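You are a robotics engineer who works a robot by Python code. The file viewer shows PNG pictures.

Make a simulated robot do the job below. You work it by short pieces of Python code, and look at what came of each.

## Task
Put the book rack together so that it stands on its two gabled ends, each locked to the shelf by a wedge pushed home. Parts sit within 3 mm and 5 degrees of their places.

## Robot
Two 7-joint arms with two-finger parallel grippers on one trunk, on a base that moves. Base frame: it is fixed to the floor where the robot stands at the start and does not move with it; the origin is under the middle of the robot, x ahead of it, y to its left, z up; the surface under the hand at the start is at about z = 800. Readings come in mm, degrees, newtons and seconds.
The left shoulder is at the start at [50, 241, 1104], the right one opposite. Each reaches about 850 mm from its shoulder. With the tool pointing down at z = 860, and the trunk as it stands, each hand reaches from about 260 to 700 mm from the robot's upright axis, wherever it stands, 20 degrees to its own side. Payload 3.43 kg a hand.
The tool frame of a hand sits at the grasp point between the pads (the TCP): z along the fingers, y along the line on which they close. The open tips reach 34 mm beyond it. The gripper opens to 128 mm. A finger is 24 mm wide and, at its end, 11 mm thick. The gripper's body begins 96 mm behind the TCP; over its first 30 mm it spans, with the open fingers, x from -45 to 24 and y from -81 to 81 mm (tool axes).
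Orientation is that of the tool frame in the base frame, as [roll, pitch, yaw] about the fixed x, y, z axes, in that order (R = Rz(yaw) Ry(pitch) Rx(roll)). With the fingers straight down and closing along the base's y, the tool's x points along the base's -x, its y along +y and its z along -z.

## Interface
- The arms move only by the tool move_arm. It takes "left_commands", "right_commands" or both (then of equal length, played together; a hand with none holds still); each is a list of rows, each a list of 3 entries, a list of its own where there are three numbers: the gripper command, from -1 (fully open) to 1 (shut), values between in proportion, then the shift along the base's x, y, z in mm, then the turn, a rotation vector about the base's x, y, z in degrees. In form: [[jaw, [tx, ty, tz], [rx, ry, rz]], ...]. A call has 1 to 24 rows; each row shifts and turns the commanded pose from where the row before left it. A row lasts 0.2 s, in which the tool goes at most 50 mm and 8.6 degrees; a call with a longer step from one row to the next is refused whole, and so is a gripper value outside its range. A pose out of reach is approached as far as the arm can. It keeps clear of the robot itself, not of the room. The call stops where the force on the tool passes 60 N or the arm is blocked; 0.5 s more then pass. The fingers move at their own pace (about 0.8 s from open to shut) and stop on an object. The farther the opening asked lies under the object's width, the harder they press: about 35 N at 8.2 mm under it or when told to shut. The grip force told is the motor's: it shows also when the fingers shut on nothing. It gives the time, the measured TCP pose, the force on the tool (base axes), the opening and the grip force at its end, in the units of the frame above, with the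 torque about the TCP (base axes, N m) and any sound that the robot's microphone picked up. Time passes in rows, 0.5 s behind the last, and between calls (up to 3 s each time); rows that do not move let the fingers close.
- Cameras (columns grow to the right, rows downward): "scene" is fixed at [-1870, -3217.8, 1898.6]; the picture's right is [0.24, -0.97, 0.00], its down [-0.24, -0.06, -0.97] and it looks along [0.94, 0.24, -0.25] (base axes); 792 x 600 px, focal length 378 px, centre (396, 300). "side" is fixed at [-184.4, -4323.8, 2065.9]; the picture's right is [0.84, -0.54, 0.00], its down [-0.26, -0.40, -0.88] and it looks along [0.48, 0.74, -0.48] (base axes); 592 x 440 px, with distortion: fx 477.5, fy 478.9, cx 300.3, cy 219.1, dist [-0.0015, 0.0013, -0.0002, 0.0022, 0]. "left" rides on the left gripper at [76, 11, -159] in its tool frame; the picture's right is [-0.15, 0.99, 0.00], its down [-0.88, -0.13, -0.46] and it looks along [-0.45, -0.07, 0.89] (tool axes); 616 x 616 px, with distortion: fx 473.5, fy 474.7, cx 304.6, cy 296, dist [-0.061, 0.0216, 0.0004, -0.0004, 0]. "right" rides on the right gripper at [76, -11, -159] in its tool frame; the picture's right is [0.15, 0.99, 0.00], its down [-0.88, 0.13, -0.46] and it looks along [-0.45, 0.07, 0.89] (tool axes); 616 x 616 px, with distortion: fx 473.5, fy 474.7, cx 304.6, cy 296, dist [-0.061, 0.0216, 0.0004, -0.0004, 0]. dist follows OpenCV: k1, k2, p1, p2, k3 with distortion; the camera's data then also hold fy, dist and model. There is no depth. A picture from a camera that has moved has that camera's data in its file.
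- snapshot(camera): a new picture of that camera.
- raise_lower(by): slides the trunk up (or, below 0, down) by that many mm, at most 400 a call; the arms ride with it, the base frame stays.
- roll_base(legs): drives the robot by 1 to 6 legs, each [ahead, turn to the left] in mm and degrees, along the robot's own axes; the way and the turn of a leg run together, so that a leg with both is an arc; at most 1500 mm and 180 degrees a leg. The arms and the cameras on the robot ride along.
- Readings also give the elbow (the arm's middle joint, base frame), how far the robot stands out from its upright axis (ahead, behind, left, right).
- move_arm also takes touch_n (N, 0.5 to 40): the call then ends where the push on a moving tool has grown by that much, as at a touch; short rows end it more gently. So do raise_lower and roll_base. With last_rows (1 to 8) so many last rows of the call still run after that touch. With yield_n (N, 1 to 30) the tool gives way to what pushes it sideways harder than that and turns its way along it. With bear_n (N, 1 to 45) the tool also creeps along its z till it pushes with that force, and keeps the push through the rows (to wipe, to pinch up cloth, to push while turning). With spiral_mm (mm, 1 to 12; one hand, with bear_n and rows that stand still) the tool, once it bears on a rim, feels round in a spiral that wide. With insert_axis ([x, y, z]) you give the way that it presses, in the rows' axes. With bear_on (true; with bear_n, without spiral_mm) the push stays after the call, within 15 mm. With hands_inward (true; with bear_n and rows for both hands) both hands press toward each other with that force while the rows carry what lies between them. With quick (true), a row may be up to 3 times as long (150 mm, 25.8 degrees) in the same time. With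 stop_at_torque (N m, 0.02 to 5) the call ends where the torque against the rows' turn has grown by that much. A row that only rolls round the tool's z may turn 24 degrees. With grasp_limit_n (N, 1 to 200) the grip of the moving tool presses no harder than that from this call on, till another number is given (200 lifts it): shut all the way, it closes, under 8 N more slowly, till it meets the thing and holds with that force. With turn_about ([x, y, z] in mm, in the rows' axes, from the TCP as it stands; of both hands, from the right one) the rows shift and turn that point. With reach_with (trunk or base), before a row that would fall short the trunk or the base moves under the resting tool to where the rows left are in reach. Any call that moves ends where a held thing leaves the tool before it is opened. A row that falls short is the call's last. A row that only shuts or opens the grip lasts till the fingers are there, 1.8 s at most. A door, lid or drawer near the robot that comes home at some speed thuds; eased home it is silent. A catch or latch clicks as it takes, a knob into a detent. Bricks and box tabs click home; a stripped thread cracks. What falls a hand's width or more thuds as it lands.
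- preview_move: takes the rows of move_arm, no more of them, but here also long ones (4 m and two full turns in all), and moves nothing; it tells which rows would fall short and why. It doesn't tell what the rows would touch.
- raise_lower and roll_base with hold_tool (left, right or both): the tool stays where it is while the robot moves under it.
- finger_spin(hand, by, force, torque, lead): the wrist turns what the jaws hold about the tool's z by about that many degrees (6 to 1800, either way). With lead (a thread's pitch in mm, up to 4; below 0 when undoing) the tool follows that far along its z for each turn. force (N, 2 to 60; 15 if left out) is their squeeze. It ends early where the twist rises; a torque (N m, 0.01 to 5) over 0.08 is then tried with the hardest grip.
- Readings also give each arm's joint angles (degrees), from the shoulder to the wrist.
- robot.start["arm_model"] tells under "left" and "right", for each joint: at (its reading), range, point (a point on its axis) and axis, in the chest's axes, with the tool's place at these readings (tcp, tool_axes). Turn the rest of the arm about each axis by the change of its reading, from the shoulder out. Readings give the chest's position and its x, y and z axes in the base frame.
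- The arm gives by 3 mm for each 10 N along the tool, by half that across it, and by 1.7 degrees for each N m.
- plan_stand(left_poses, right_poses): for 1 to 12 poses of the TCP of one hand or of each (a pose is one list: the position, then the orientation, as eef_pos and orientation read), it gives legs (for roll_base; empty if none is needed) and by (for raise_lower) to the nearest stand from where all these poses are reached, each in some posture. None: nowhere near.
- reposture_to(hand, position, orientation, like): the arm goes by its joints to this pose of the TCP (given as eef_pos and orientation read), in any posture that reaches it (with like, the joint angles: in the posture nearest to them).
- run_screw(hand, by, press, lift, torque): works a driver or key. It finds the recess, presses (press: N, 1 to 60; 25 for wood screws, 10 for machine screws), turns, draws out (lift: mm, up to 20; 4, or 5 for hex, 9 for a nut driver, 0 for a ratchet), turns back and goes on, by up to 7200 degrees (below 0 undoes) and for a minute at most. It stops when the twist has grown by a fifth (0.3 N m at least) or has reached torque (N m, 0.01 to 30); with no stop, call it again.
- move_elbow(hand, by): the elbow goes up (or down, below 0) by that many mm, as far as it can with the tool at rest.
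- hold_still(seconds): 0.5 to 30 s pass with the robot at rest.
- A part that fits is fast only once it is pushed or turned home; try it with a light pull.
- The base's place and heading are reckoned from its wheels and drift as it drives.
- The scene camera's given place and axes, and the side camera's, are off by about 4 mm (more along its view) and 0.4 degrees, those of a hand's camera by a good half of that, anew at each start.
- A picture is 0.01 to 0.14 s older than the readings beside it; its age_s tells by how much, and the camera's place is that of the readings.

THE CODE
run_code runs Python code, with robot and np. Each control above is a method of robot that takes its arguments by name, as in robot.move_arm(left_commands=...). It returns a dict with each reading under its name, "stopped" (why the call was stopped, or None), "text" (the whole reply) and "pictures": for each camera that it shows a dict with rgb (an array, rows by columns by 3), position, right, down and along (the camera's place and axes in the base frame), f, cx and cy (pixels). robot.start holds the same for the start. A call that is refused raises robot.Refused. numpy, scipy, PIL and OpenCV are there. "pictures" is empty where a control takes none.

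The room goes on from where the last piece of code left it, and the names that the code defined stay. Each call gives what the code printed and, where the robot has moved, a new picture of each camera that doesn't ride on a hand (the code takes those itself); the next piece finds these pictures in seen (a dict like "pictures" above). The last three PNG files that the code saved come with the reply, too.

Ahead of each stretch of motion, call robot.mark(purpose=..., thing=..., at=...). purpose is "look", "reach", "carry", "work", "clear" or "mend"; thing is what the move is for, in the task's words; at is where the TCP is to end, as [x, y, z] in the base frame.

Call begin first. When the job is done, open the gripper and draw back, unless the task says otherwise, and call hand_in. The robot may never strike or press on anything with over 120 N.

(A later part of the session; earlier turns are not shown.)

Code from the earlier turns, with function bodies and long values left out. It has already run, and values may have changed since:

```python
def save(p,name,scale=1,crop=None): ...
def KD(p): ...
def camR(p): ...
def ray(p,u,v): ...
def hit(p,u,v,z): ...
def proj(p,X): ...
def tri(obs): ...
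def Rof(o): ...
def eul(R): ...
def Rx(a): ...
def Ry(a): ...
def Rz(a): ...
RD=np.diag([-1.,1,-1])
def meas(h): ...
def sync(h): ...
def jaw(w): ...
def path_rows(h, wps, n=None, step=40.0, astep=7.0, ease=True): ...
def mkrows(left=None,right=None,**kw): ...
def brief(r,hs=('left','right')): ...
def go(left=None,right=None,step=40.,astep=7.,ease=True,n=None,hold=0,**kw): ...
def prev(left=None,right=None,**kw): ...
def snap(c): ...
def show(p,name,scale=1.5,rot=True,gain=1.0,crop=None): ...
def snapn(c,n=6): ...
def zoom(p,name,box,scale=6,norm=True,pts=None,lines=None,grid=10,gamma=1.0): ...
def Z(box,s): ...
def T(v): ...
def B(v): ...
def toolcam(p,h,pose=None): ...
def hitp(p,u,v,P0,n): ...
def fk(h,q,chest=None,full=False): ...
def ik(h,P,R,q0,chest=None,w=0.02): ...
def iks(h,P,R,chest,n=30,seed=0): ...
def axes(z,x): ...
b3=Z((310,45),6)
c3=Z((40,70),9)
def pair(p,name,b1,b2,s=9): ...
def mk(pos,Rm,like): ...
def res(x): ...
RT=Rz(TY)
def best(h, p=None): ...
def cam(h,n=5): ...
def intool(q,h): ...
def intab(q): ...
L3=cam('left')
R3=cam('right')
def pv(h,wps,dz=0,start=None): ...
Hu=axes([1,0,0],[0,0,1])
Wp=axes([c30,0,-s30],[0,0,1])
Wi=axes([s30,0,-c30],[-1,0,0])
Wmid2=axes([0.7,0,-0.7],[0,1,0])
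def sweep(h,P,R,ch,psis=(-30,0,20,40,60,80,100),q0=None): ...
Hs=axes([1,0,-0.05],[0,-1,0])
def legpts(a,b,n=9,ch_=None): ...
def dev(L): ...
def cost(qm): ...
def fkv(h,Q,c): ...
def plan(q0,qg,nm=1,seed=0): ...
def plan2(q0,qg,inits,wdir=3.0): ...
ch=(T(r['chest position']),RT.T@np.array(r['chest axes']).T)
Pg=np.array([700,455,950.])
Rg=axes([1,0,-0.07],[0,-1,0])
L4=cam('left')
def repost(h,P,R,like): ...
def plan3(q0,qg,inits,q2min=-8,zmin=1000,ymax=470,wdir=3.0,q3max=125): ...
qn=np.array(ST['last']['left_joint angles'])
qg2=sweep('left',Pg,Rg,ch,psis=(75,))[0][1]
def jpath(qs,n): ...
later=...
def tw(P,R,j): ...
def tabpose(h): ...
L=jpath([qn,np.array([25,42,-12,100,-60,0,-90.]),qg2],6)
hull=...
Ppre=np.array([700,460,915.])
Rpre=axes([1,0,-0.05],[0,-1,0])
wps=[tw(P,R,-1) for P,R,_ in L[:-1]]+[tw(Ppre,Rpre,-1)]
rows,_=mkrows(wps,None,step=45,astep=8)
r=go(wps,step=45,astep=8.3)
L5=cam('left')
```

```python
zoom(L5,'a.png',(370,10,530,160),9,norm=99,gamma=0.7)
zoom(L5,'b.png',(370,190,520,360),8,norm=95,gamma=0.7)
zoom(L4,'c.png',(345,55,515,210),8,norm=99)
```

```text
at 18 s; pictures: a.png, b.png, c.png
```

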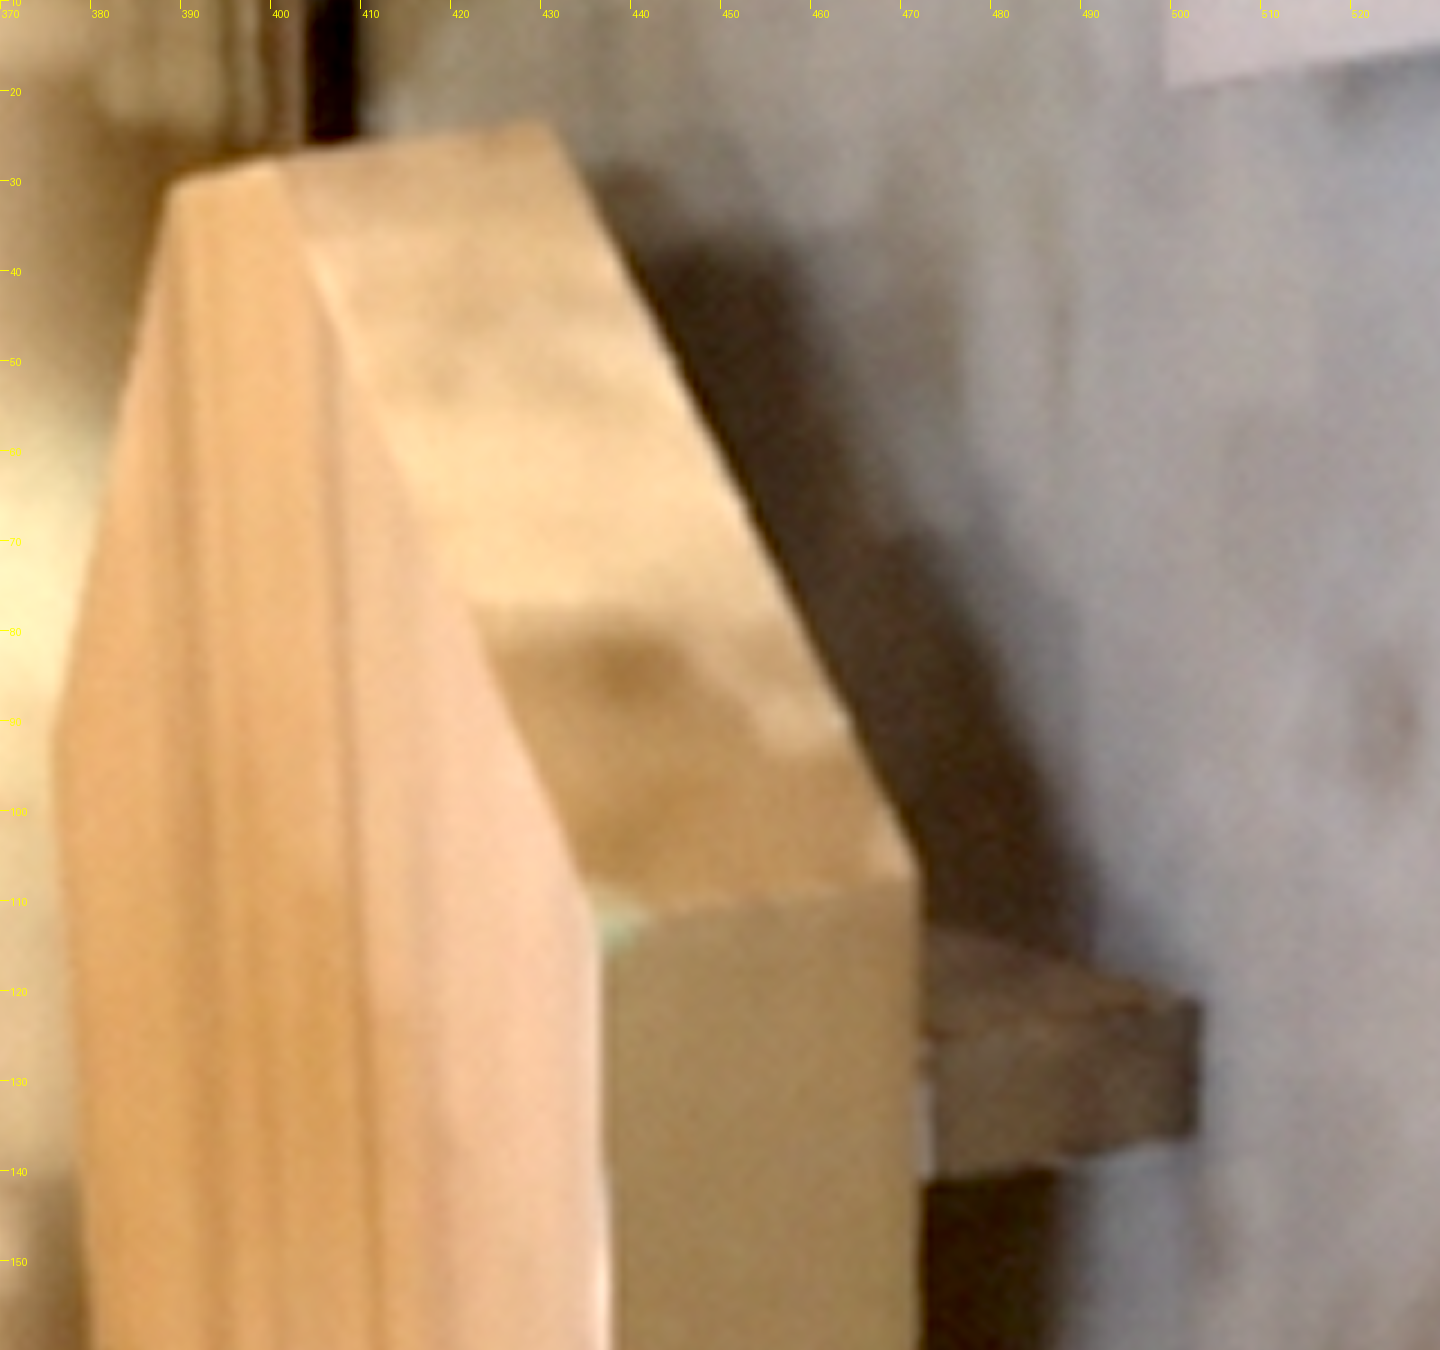

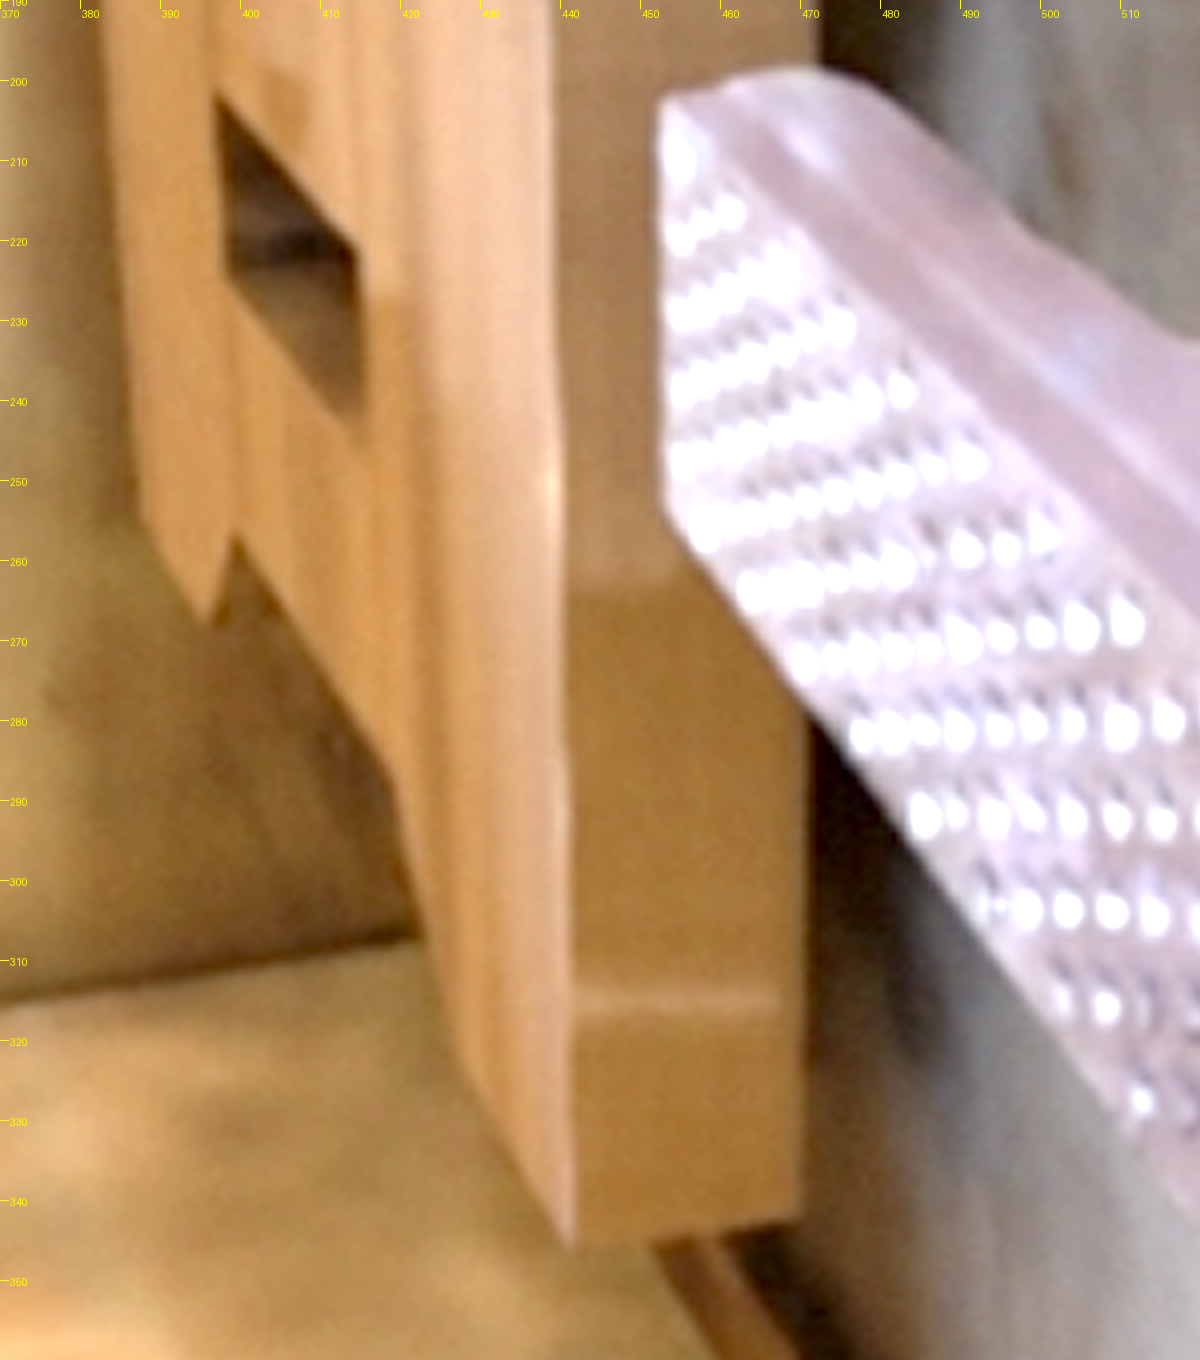

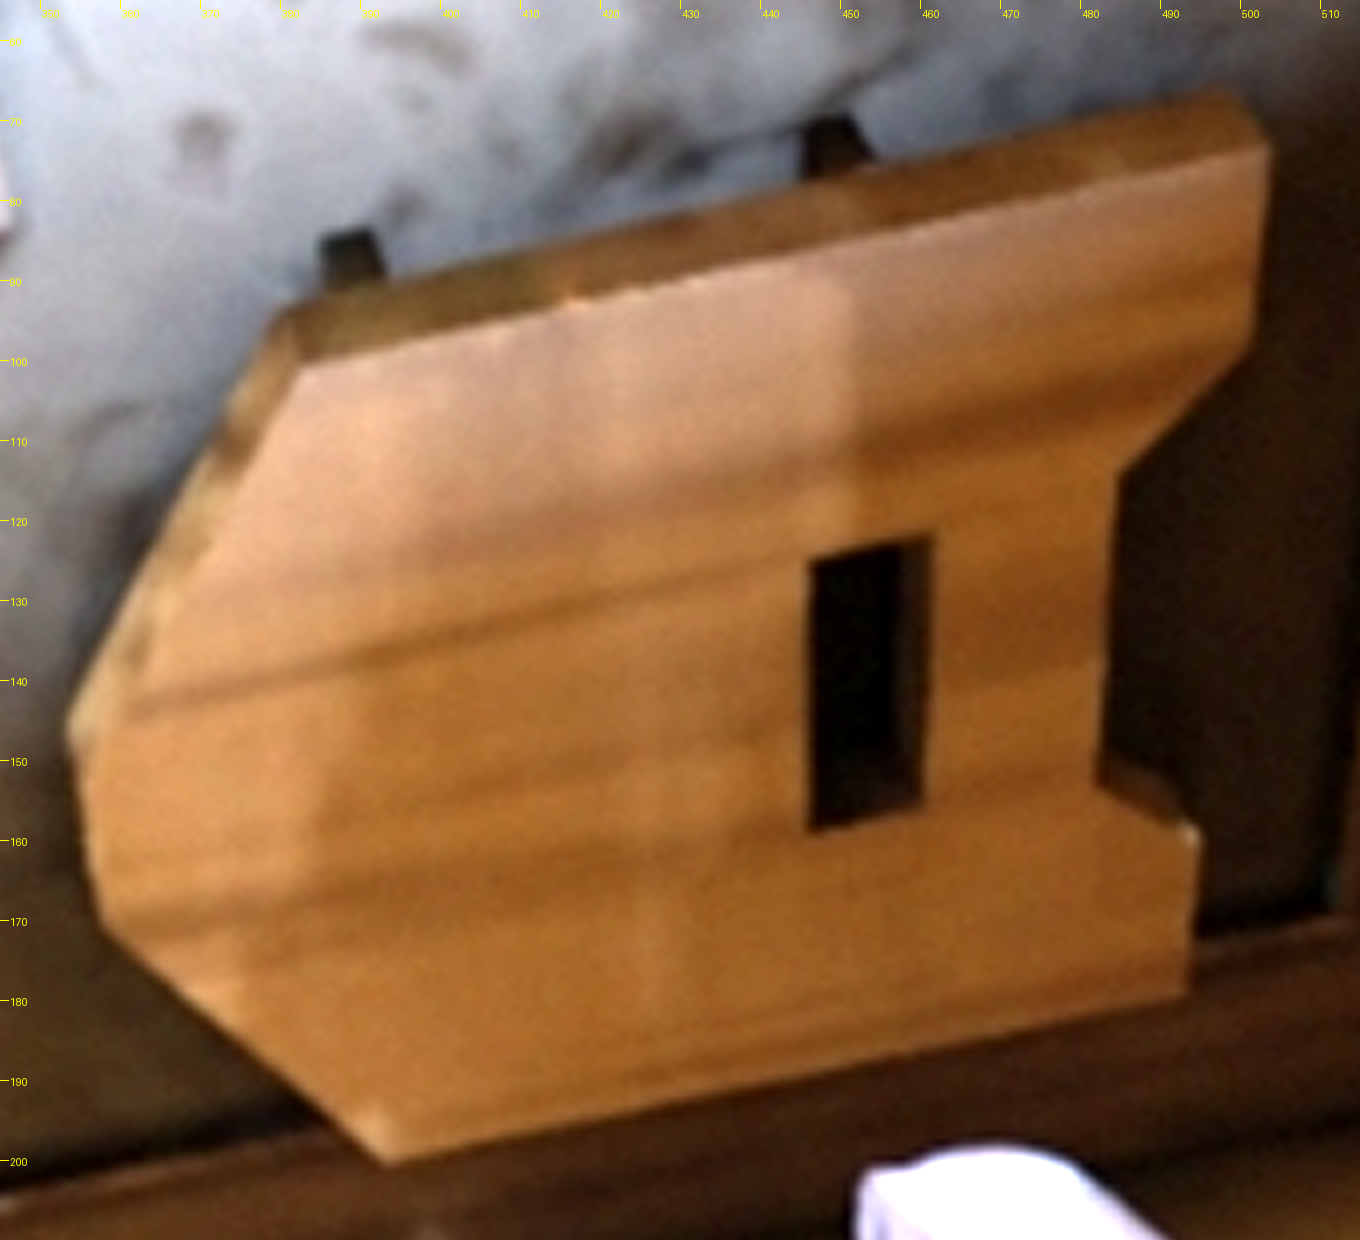

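```python
a5=Z((370,10),9); b5=Z((370,190),8); c4=Z((345,55),8)
M={'eave_f':(a5(597,922),c4(303,367),b3(538,652)),'eave_f_bot':(a5(919,872),c4(277,318),b3(517,598)),'top_f':(a5(272,161),c4(84,778),b3(343,972)),'top_f_bot':(a5(547,120),c4(66,723),b3(328,915)),
'top_b':(a5(170,187),c4(101,920),b3(359,1079)),'eave_b':(a5(52,735),c4(388,1165),b3(592,1252)),'foot_f':(b5(573,1252),c4(1272,145),b3(1366,480)),'foot_f_bot':(b5(802,1218),c4(1230,90),b3(1327,416)),
's1':(b5(360,250),c4(808,559),b3(959,796)),'s2':(b5(365,440),c4(935,533),b3(1064,776)),'s3':(b5(226,274),c4(925,805),None),'s4':(b5(214,90),c4(809,834),None),'foot_b_out':(b5(140,517),c4(1187,994),None),'foot_b_in':(b5(211,632),c4(1202,840),b3(1272,1010)),
'bat_a':(a5(1203,1000),c4(320,236),b3(551,528)),'bat_b':(a5(1200,1135),c4(372,228),b3(594,520))}
E1W={}
for k,(a,b,c) in M.items():
    X,e=tri([(L5,*a),(L4,*b)]+([(L3,*c)] if c else [])); E1W[k]=T(X); print(k,T(X),e)
print('bat2',[T(hit(L4,*c4(*v),805)) for v in[(802,120),(850,113)]])
Lt=intool(L5,'left')
for q in [(1090,486),(1127,477),(1160,487),(1200,530),(1250,560),(1288,558),(1345,598),(1400,645),(1470,698)]:
    print(hitp(Lt,q[0]/2.4,q[1]/2.4,[12,0,0],np.array([1.,0,0])))
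```

```text
eave_f [778.2 418.4 839.7] [array([-0.1, -0.3]), array([0.2, 0. ]), array([-0.1, -0.1])]
eave_f_bot [780.7 418.2 821. ] [array([-0. , -1.4]), array([ 0.7, -0.3]), array([-0.2,  0.1])]
top_f [838.4 378.4 840.1] [array([-0.2, -0.2]), array([0.1, 0.4]), array([ 0. , -0.5])]
top_f_bot [840.7 378.  821.8] [array([-0.1, -0.8]), array([0.3, 0.1]), array([-0. , -0.2])]
top_b [865.6 377.9 840.5] [array([-0.2, -1. ]), array([0.6, 0.3]), array([-0.2, -0.5])]
eave_b [930.  418.6 839.4] [array([-0. ,  1.2]), array([0.2, 0.1]), array([-0.9,  0. ])]
foot_f [778.4 553.7 839.9] [array([-0.5, -0.9]), array([0.5, 0.4]), array([-0.1, -1. ])]
foot_f_bot [778.7 554.  821.9] [array([-0.4, -1.2]), array([ 0.7, -0.3]), array([-0.2, -0.2])]
s1 [827.7 489.8 840.2] [array([-0.1, -0.3]), array([0.4, 0. ]), array([-0.3, -0.2])]
s2 [828.3 507.9 840.2] [array([0.2, 1.7]), array([-0.3,  0.4]), array([-0.7,  0.1])]
s3 [877.3 508.3 840.2] [array([-0. , -0.2]), array([ 0.1, -0.1])]
s4 [878.1 490.3 840.1] [array([-0.1, -0.7]), array([ 0.4, -0.2])]
foot_b_out [927.5 553.4 840.6] [array([-0. , -0.1]), array([ 0.1, -0. ])]
foot_b_in [896.9 553.8 840. ] [array([-0.3, -0.5]), array([0.4, 0.4]), array([-0.1, -0.8])]
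bat_a [778.7 427.1 805.9] [array([-0.1, -0.8]), array([0.5, 0. ]), array([-0.2, -0.2])]
bat_b [779.5 434.7 805.4] [array([-0.1, -0.5]), array([ 0.4, -0. ]), array([-0.2, -0.1])]
bat2 [array([778.4, 497.3, 805. ]), array([779. , 504.2, 805. ])]
[12.  65.1 31.5]
[12.  72.2 33.6]
[12.  75.3 25.9]
[12.  73.8  3.6]
[ 12.   75.7 -10.4]
[ 12.   80.6 -11.5]
[ 12.   81.2 -26.8]
[ 12.   80.7 -41.4]
[ 12.   80.9 -55.2]
at 18 s; pictures: none, as the robot has not moved
```

```python
R4=cam('right')
zoom(R4,'a.png',(120,0,290,160),8,norm=99); zoom(R4,'b.png',(430,0,600,160),8,norm=99)
pair(R3,'c.png',(95,40,195,185),(510,60,616,200),7)
```

```text
at 18 s; pictures: a.png, b.png, c.png
```

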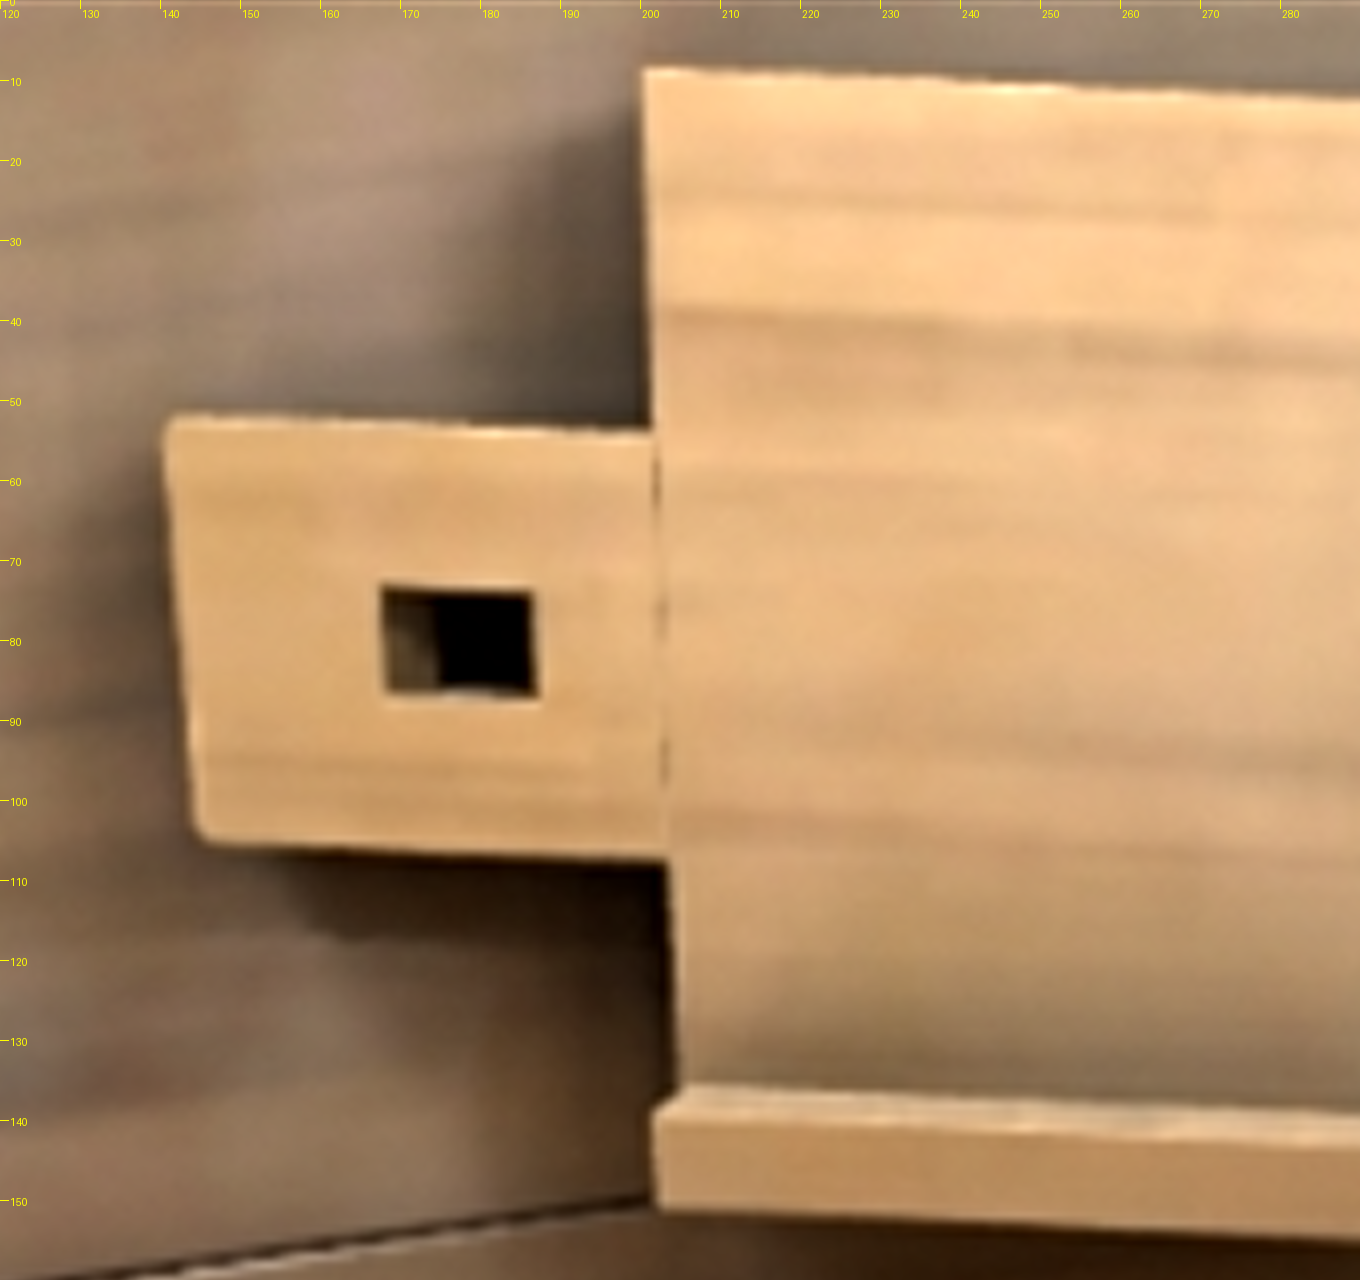

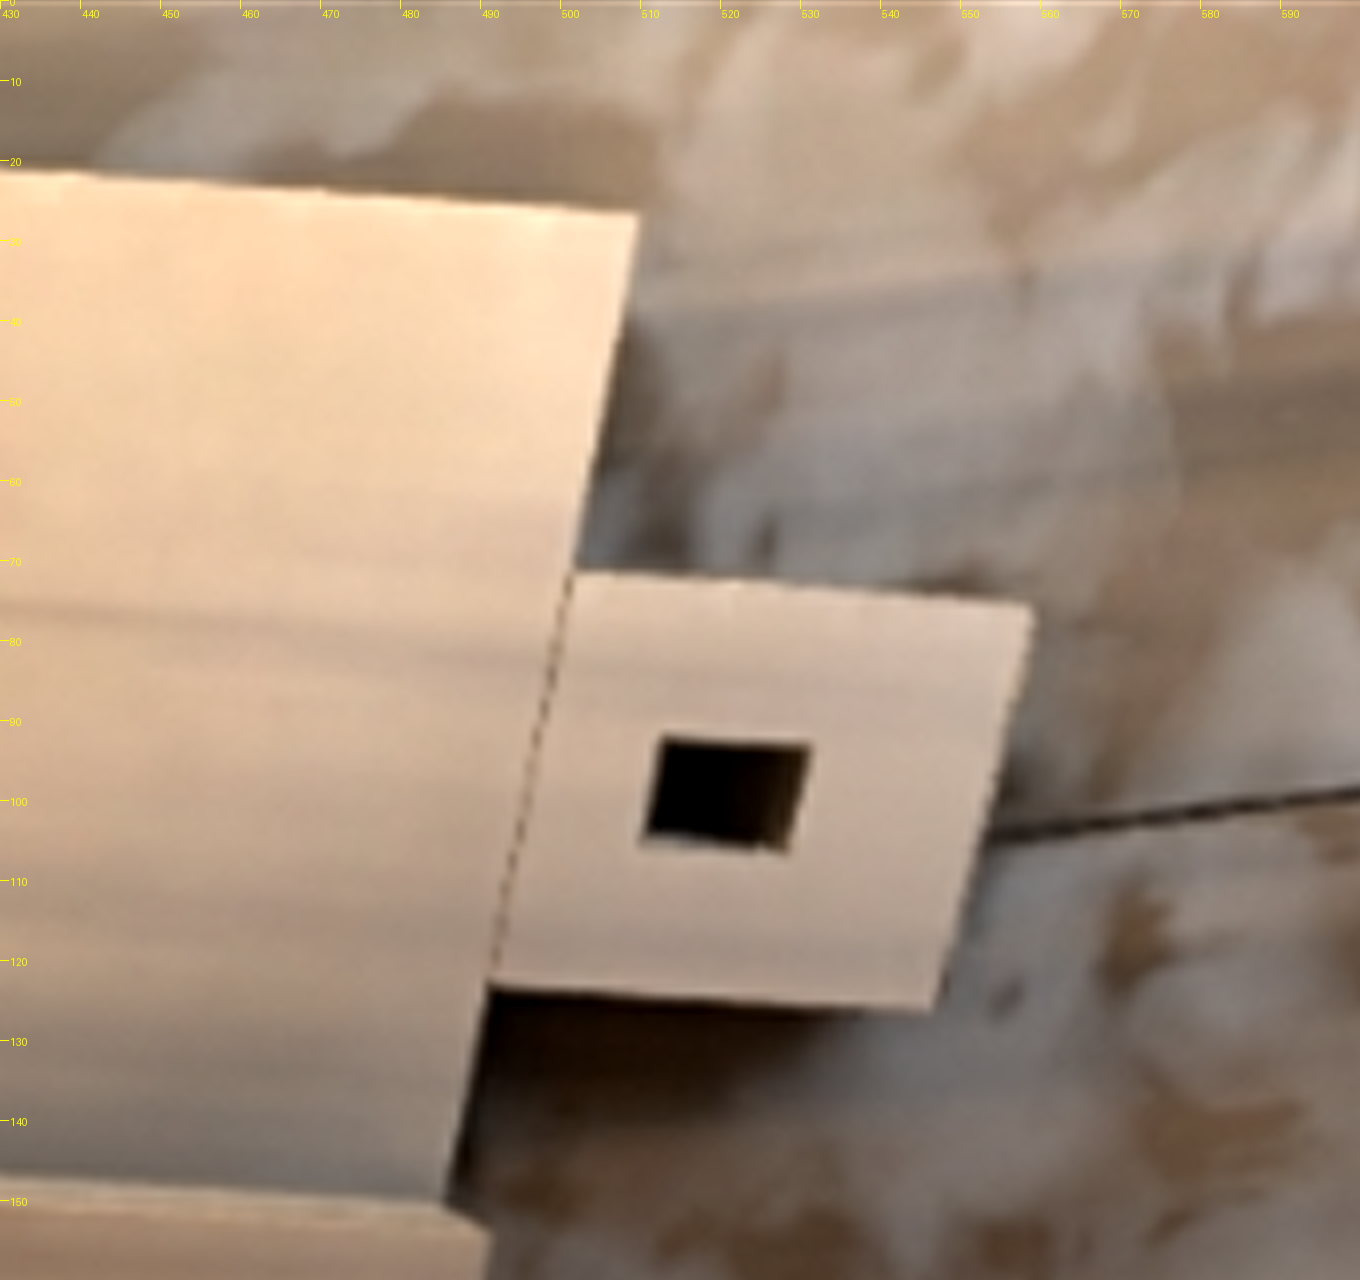

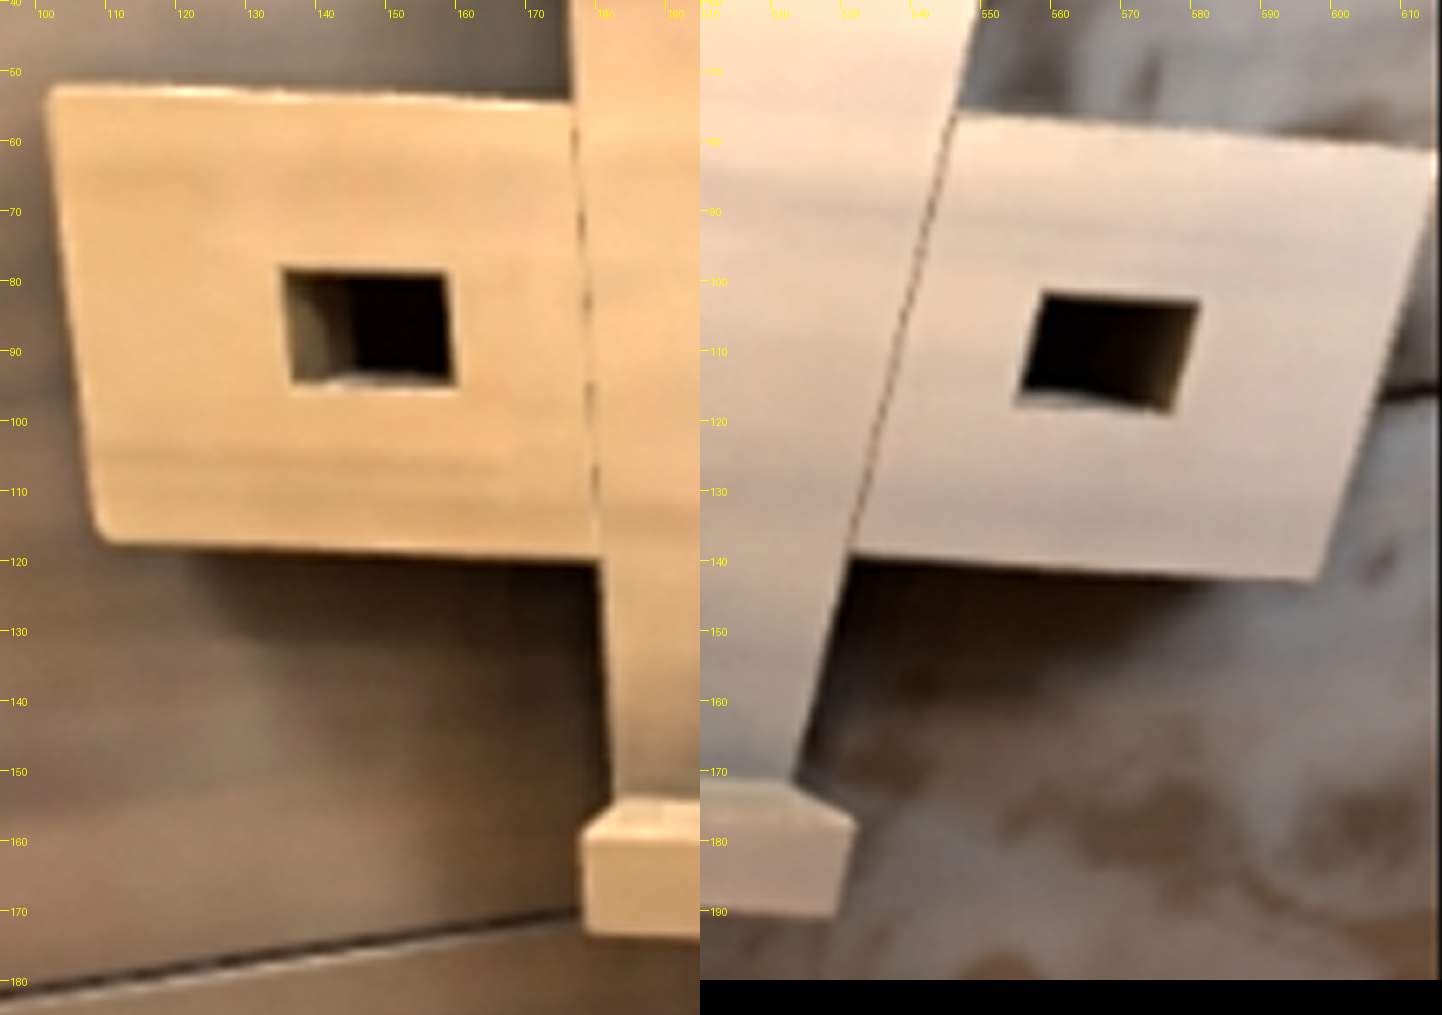

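```python
a4=Z((120,0),8); b4=Z((430,0),8); cl=Z((95,40),7); cr=lambda x,y:Z((510,60),7)(x-700,y)
M={'tRf':(a4(654,432),cl(574,103)),'tRb':(a4(668,860),cl(600,560)),'tLf':(b4(574,570),cr(957,110)),'tLb':(b4(488,985),cr(850,551)),
'hR1':(a4(532,591),cl(445,272)),'hR2':(a4(380,583),cl(280,267)),'hR3':(a4(386,694),cl(292,386)),'hR4':(a4(541,699),cl(458,388)),
'hL1':(b4(662,736),cr(1043,290)),'hL2':(b4(813,744),cr(1201,300)),'hL3':(b4(790,855),cr(1172,416)),'hL4':(b4(639,847),cr(1016,406)),
'tipRf':(a4(161,414),cl(45,86)),'tipRb':(a4(196,843),cl(96,542)),'tipLb':(b4(936,1010),cr(1319,582))}
for z in(817,818,819):
    Wd={k:np.mean([T(hit(R4,*a,z)),T(hit(R3,*b,z))],0) for k,(a,b) in M.items()}
    print(z,np.linalg.norm(Wd['tLf']-Wd['tRf']),np.linalg.norm(Wd['tLb']-Wd['tRb']))
Wd={k:np.mean([T(hit(R4,*a,818)),T(hit(R3,*b,818))],0) for k,(a,b) in M.items()}
SC=np.mean([Wd[k] for k in('tRf','tRb','tLf','tLb')],0); e=Wd['tLf']+Wd['tLb']-Wd['tRf']-Wd['tRb']; SY=np.degrees(np.arctan2(-e[0],e[1])); print(SC,SY)
for k,(a,b) in M.items(): print(k,Rz(SY).T@(T(hit(R4,*a,818))-SC),Rz(SY).T@(T(hit(R3,*b,818))-SC))
for z in(840,842,844): print(z,[Rz(SY).T@(T(hit(R3,*v,z))-SC) for v in[cl(580,833),cl(583,931),cr(858,824),cr(836,915)]])
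print([Rz(SY).T@(T(hit(R3,*v,818))-SC) for v in[cl(615,796),cr(795,783)]],[Rz(SY).T@(T(hit(R4,*v,818))-SC) for v in[a4(642,67),b4(640,213)]])
```

```text
817 301.49659604134484 301.45615721437713
818 300.84748159854627 300.80713651997803
819 300.19836715575383 300.1581158255811
[ 577.2 -307.5  818. ] -9.914497822373859
tRf [ -25.7 -150.3    0. ] [ -24.6 -150.3    0. ]
tRb [  24.6 -150.6    0. ] [  25.6 -150.5    0. ]
tLf [-25.5 150.4   0. ] [-24.8 150.7   0. ]
tLb [ 24.7 150.    0. ] [ 25.5 150.6   0. ]
hR1 [  -6.9 -166.4    0. ] [  -6.  -166.7    0. ]
hR2 [  -7.1 -185.6    0. ] [  -5.9 -186.1    0. ]
hR3 [   5.9 -185.8    0. ] [   7.1 -186.     0. ]
hR4 [   5.8 -166.     0. ] [   6.7 -166.2    0. ]
hL1 [ -6.9 166.1   0. ] [ -5.9 166.4   0. ]
hL2 [ -7.2 185.9   0. ] [ -6.1 186.1   0. ]
hL3 [  6.3 186.2   0. ] [  7.2 186.5   0. ]
hL4 [  6.6 166.1   0. ] [  7.3 166.8   0. ]
tipRf [ -25.6 -211.5    0. ] [ -24.4 -211.4    0. ]
tipRb [  24.8 -211.9    0. ] [  25.6 -211.8    0. ]
tipLb [ 24.1 210.6   0. ] [ 25.4 211.    0. ]
840 [array([  53.8, -149.4,   22. ]), array([  65.4, -149.8,   22. ]), array([ 54.2, 149.3,  22. ]), array([ 65.4, 149.4,  22. ])]
842 [array([  53.4, -148.9,   24. ]), array([  64.9, -149.3,   24. ]), array([ 53.7, 148.3,  24. ]), array([ 64.9, 148.5,  24. ])]
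844 [array([  53. , -148.4,   26. ]), array([  64.4, -148.8,   26. ]), array([ 53.3, 147.3,  26. ]), array([ 64.4, 147.5,  26. ])]
[array([  53.6, -150.4,    0. ]), array([ 54.1, 150.7,   0. ])] [array([ -65.4, -150.1,    0. ]), array([-65.5, 149.7,   0. ])]
at 18 s; pictures: none, as the robot has not moved
```

```python
bq=hit(L3,*c3(128,183),800); 
for z in(806,808,810,812,814): print(z,T(hit(L3,*c3(102,232),z)),T(bq))
def Hpick(th,yaw=0): return Rz(yaw)@axes([np.cos(np.radians(th)),0,-np.sin(np.radians(th))],[0,-1,0])
RS0=Rz(SY-90)@RD; G0=SC+Rz(SY)@[59.3,20,0]; print(G0)
Lw=[tw([735,467,897],Hpick(7),-1),tw([747,468,887],Hpick(7),-1)]
Rw=[tw([G0[0],G0[1],960],RS0,jaw(56)),tw([G0[0],G0[1],900],RS0,jaw(56))]
prev(Lw,Rw)
```

```text
806 [649.9 109.8 806. ] [648.3 112.1 800. ]
808 [649.1 111.  808. ] [648.3 112.1 800. ]
810 [648.3 112.2 810. ] [648.3 112.1 800. ]
812 [647.4 113.3 812. ] [648.3 112.1 800. ]
814 [646.6 114.5 814. ] [648.3 112.1 800. ]
[ 639.1 -298.   818. ]
every row is in reach
at 18 s; pictures: scene, side
```

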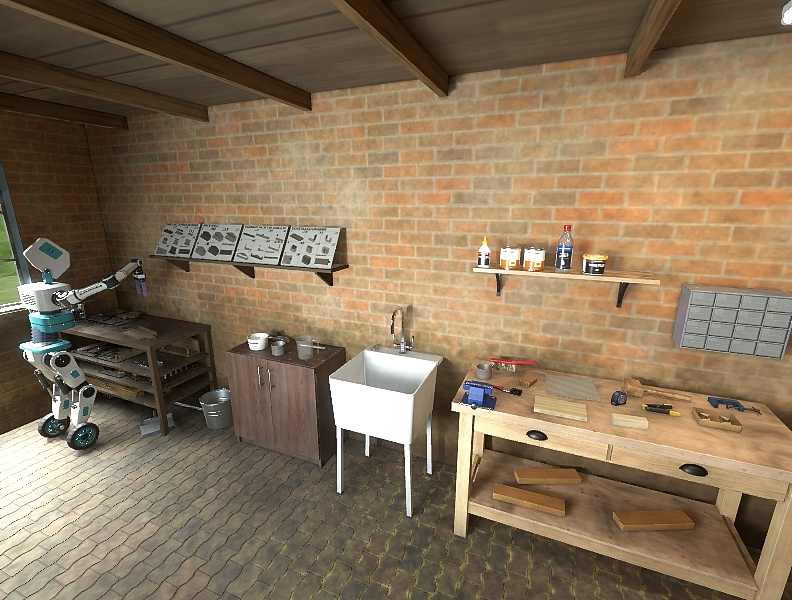

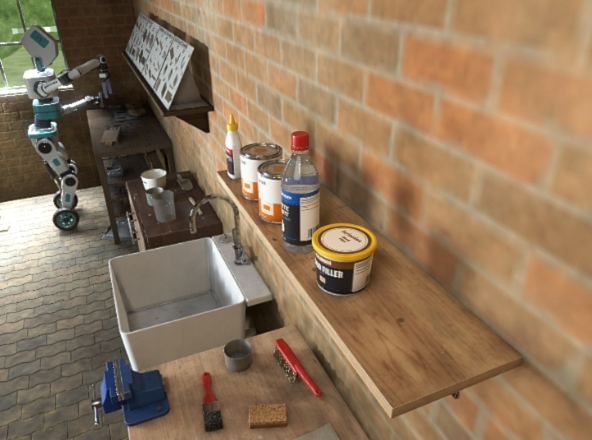

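```python
robot.mark(purpose='reach',thing='first gabled end (left hand) and shelf (right hand)',at=[float(x) for x in Lw[-1][0]])
r=go(Lw,Rw); print(T(r['left_elbow']),tabpose('left')[0],tabpose('right')[0])
L6=cam('left');R5=cam('right')
def Ln(*P): return [(B(P[i]),B(P[i+1])) for i in range(len(P)-1)]
zoom(L6,'a.png',(280,0,616,400),3.5,norm=97,grid=20,gamma=0.7,lines=Ln([778.5,418.4,840],[778.5,553.7,840],[778.5,553.7,822],[778.5,418.4,822],[778.5,418.4,840])+Ln([778.5,427,805.7],[778.5,504,805.7]))
def S0(w,s,z): return SC+Rz(SY)@[w,s,z-818]
zoom(R5,'b.png',(0,0,616,420),2.4,grid=20,lines=Ln(S0(53.5,-150,839),S0(53.5,150,839))+Ln(S0(65,-150,839),S0(65,150,839))+Ln(S0(-65,-150,818),S0(-65,150,818))+Ln(S0(-65,-150,818),S0(53,-150,818)))
```

```text
t 21.9 stopped: None
  left [811.6, 344.5, 887.0] [-97.5, 0.3, -99.1] F [0.4, -0.9, -0.2] T [-0.02, 0.01, -0.01] open 128.0 grip 0.0 q [13.1, 13.1, 25.2, 76.3, -106.5, 29.5, -158.6]
  right [584.2, -393.6, 902.2] [179.9, 0.1, 71.4] F [-0.7, -0.2, -0.3] T [-0.01, 0.02, 0.01] open 56.2 grip 0.0 q [96.9, 45.8, -113.4, 82.3, -82.6, 72.6, -46.0]
  | left joints allow a turn about the tool's z of: [20.0, -360.0]
  | right joints allow a turn about the tool's z of: [220.0, -120.0]
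  | stops so far: 1
[247.3 331.3 919.1] [747.6 467.9 887. ] [ 638.3 -296.7  902. ]
at 22 s; pictures: scene, side, a.png, b.png
```

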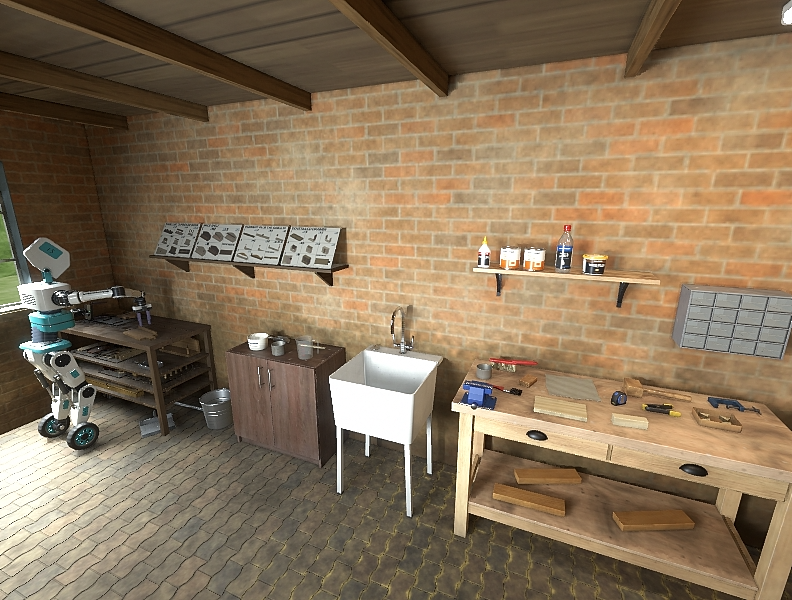

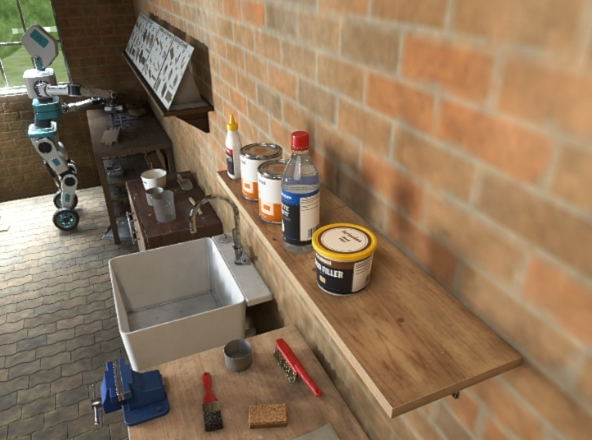

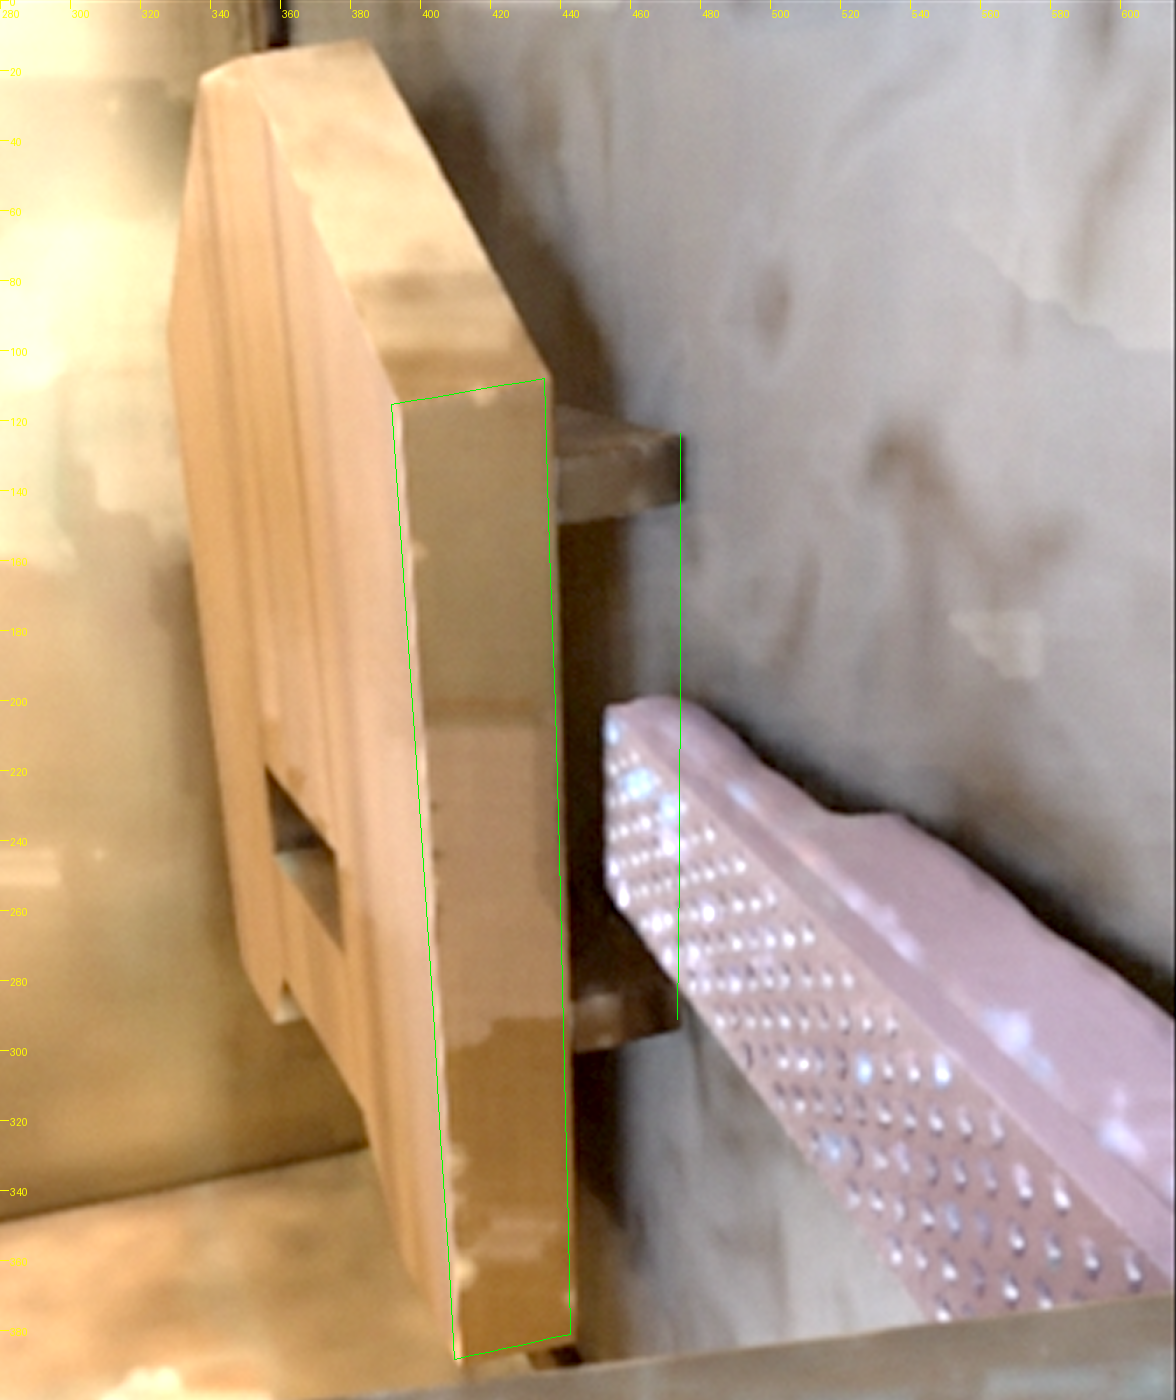

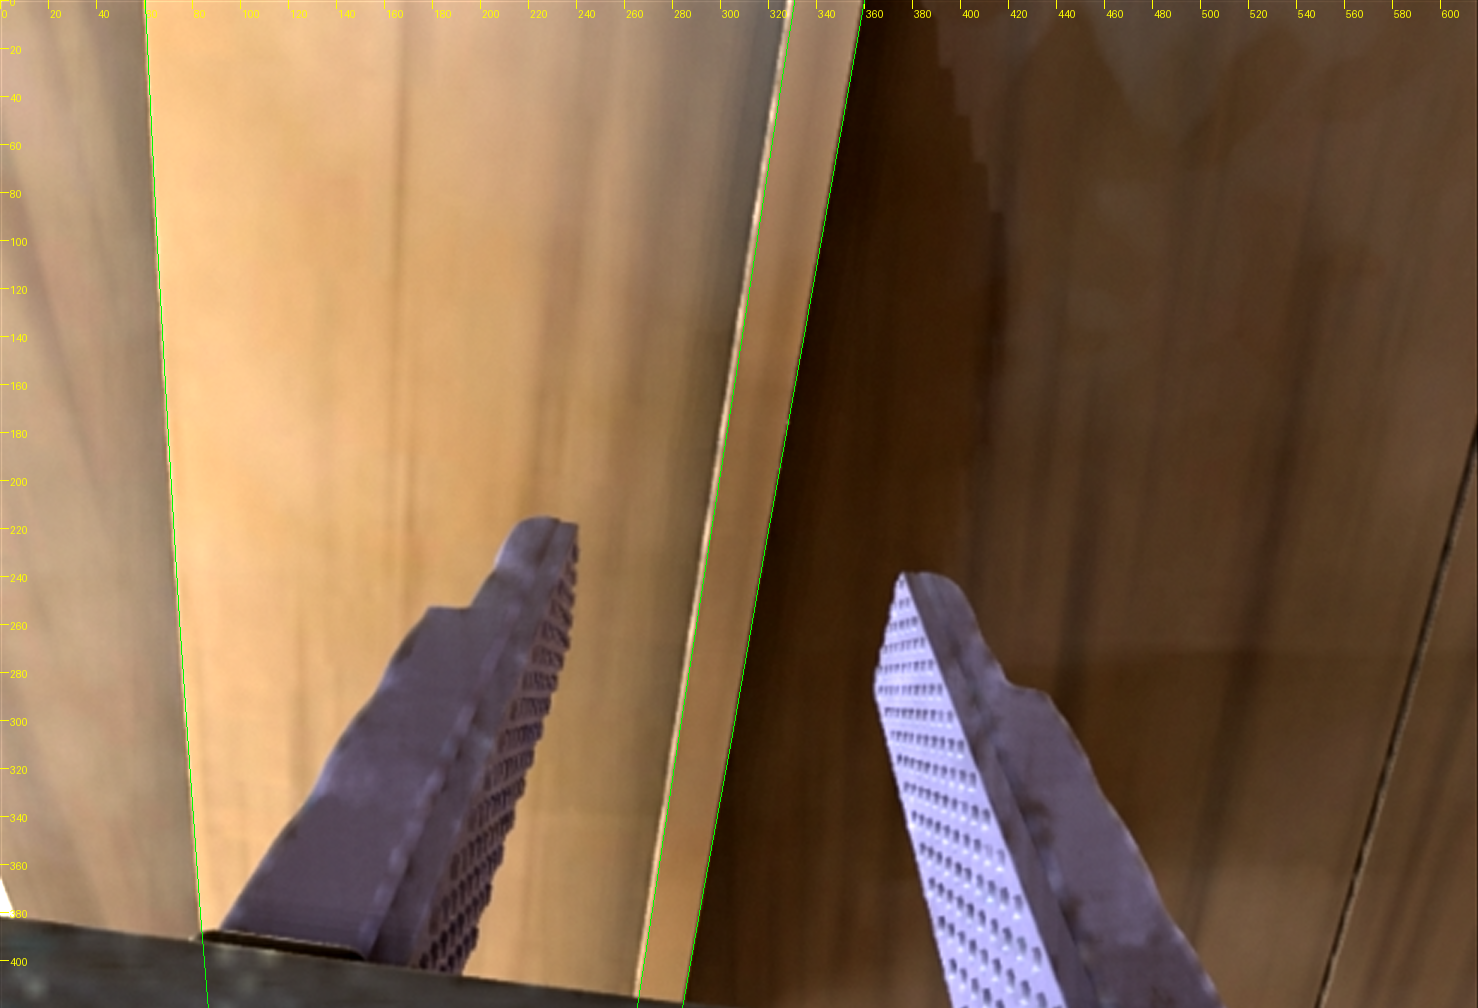

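```python
Lw=[tw([752,468,884.8],Hpick(7),-1),tw([787.5,468,884.8],Hpick(7),-1)]
Rw=[tw([G0[0]+0.6,G0[1]-1,852.7],RS0,jaw(40))]
r=go(Lw,Rw,n=8,ease=False,touch_n=5,hold=2); print(tabpose('left')[0],tabpose('right')[0])
L7=cam('left');R6=cam('right')
zoom(L7,'a.png',(280,0,616,400),3.5,norm=97,grid=20,gamma=0.7,lines=Ln([778.5,418.4,840],[778.5,553.7,840],[778.5,553.7,822],[778.5,418.4,822],[778.5,418.4,840])+Ln([778.5,427,805.7],[778.5,504,805.7])+Ln([778.5,418.4,840],[838.4,378.2,840],[865.6,378,840],[928.5,418.5,840],[928.5,553.7,840]))
zoom(R6,'b.png',(0,0,616,420),2.4,grid=20,lines=Ln(S0(53.5,-100,839),S0(53.5,120,839))+Ln(S0(65,-100,839),S0(65,120,839))+Ln(S0(-65,-100,818),S0(-65,120,818)))
```

```text
t 23.8 stopped: stopped in row 6 (left hand): the force on the tool changed by as much as was asked; the commanded pose now lies on the row's line, as far along as the tool got
  left [833.2, 342.7, 885.0] [-97.4, 0.3, -99.1] F [0.0, -0.4, 2.2] T [-0.06, -0.09, -0.02] open 127.5 grip 0.1 q [17.2, 13.7, 23.8, 70.6, -104.4, 28.2, -162.0]
  right [584.6, -394.1, 874.0] [179.9, 0.1, 71.3] F [0.8, 0.1, 0.3] T [0.0, 0.03, 0.02] open 46.1 grip 0.0 q [93.8, 45.0, -113.7, 80.7, -83.8, 69.7, -46.3]
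  | left joints allow a turn about the tool's z of: [10.0, -360.0]
  | right joints allow a turn about the tool's z of: [220.0, -120.0]
  | stops so far: 1
  | stopped in row 6 (left hand): the force on the tool changed by as much as was asked; the commanded pose now lies on the row's line, as far along as the tool got
[769.3 468.6 885.1] [ 639.3 -297.2  874.8]
at 24 s; pictures: scene, side, a.png, b.png
```

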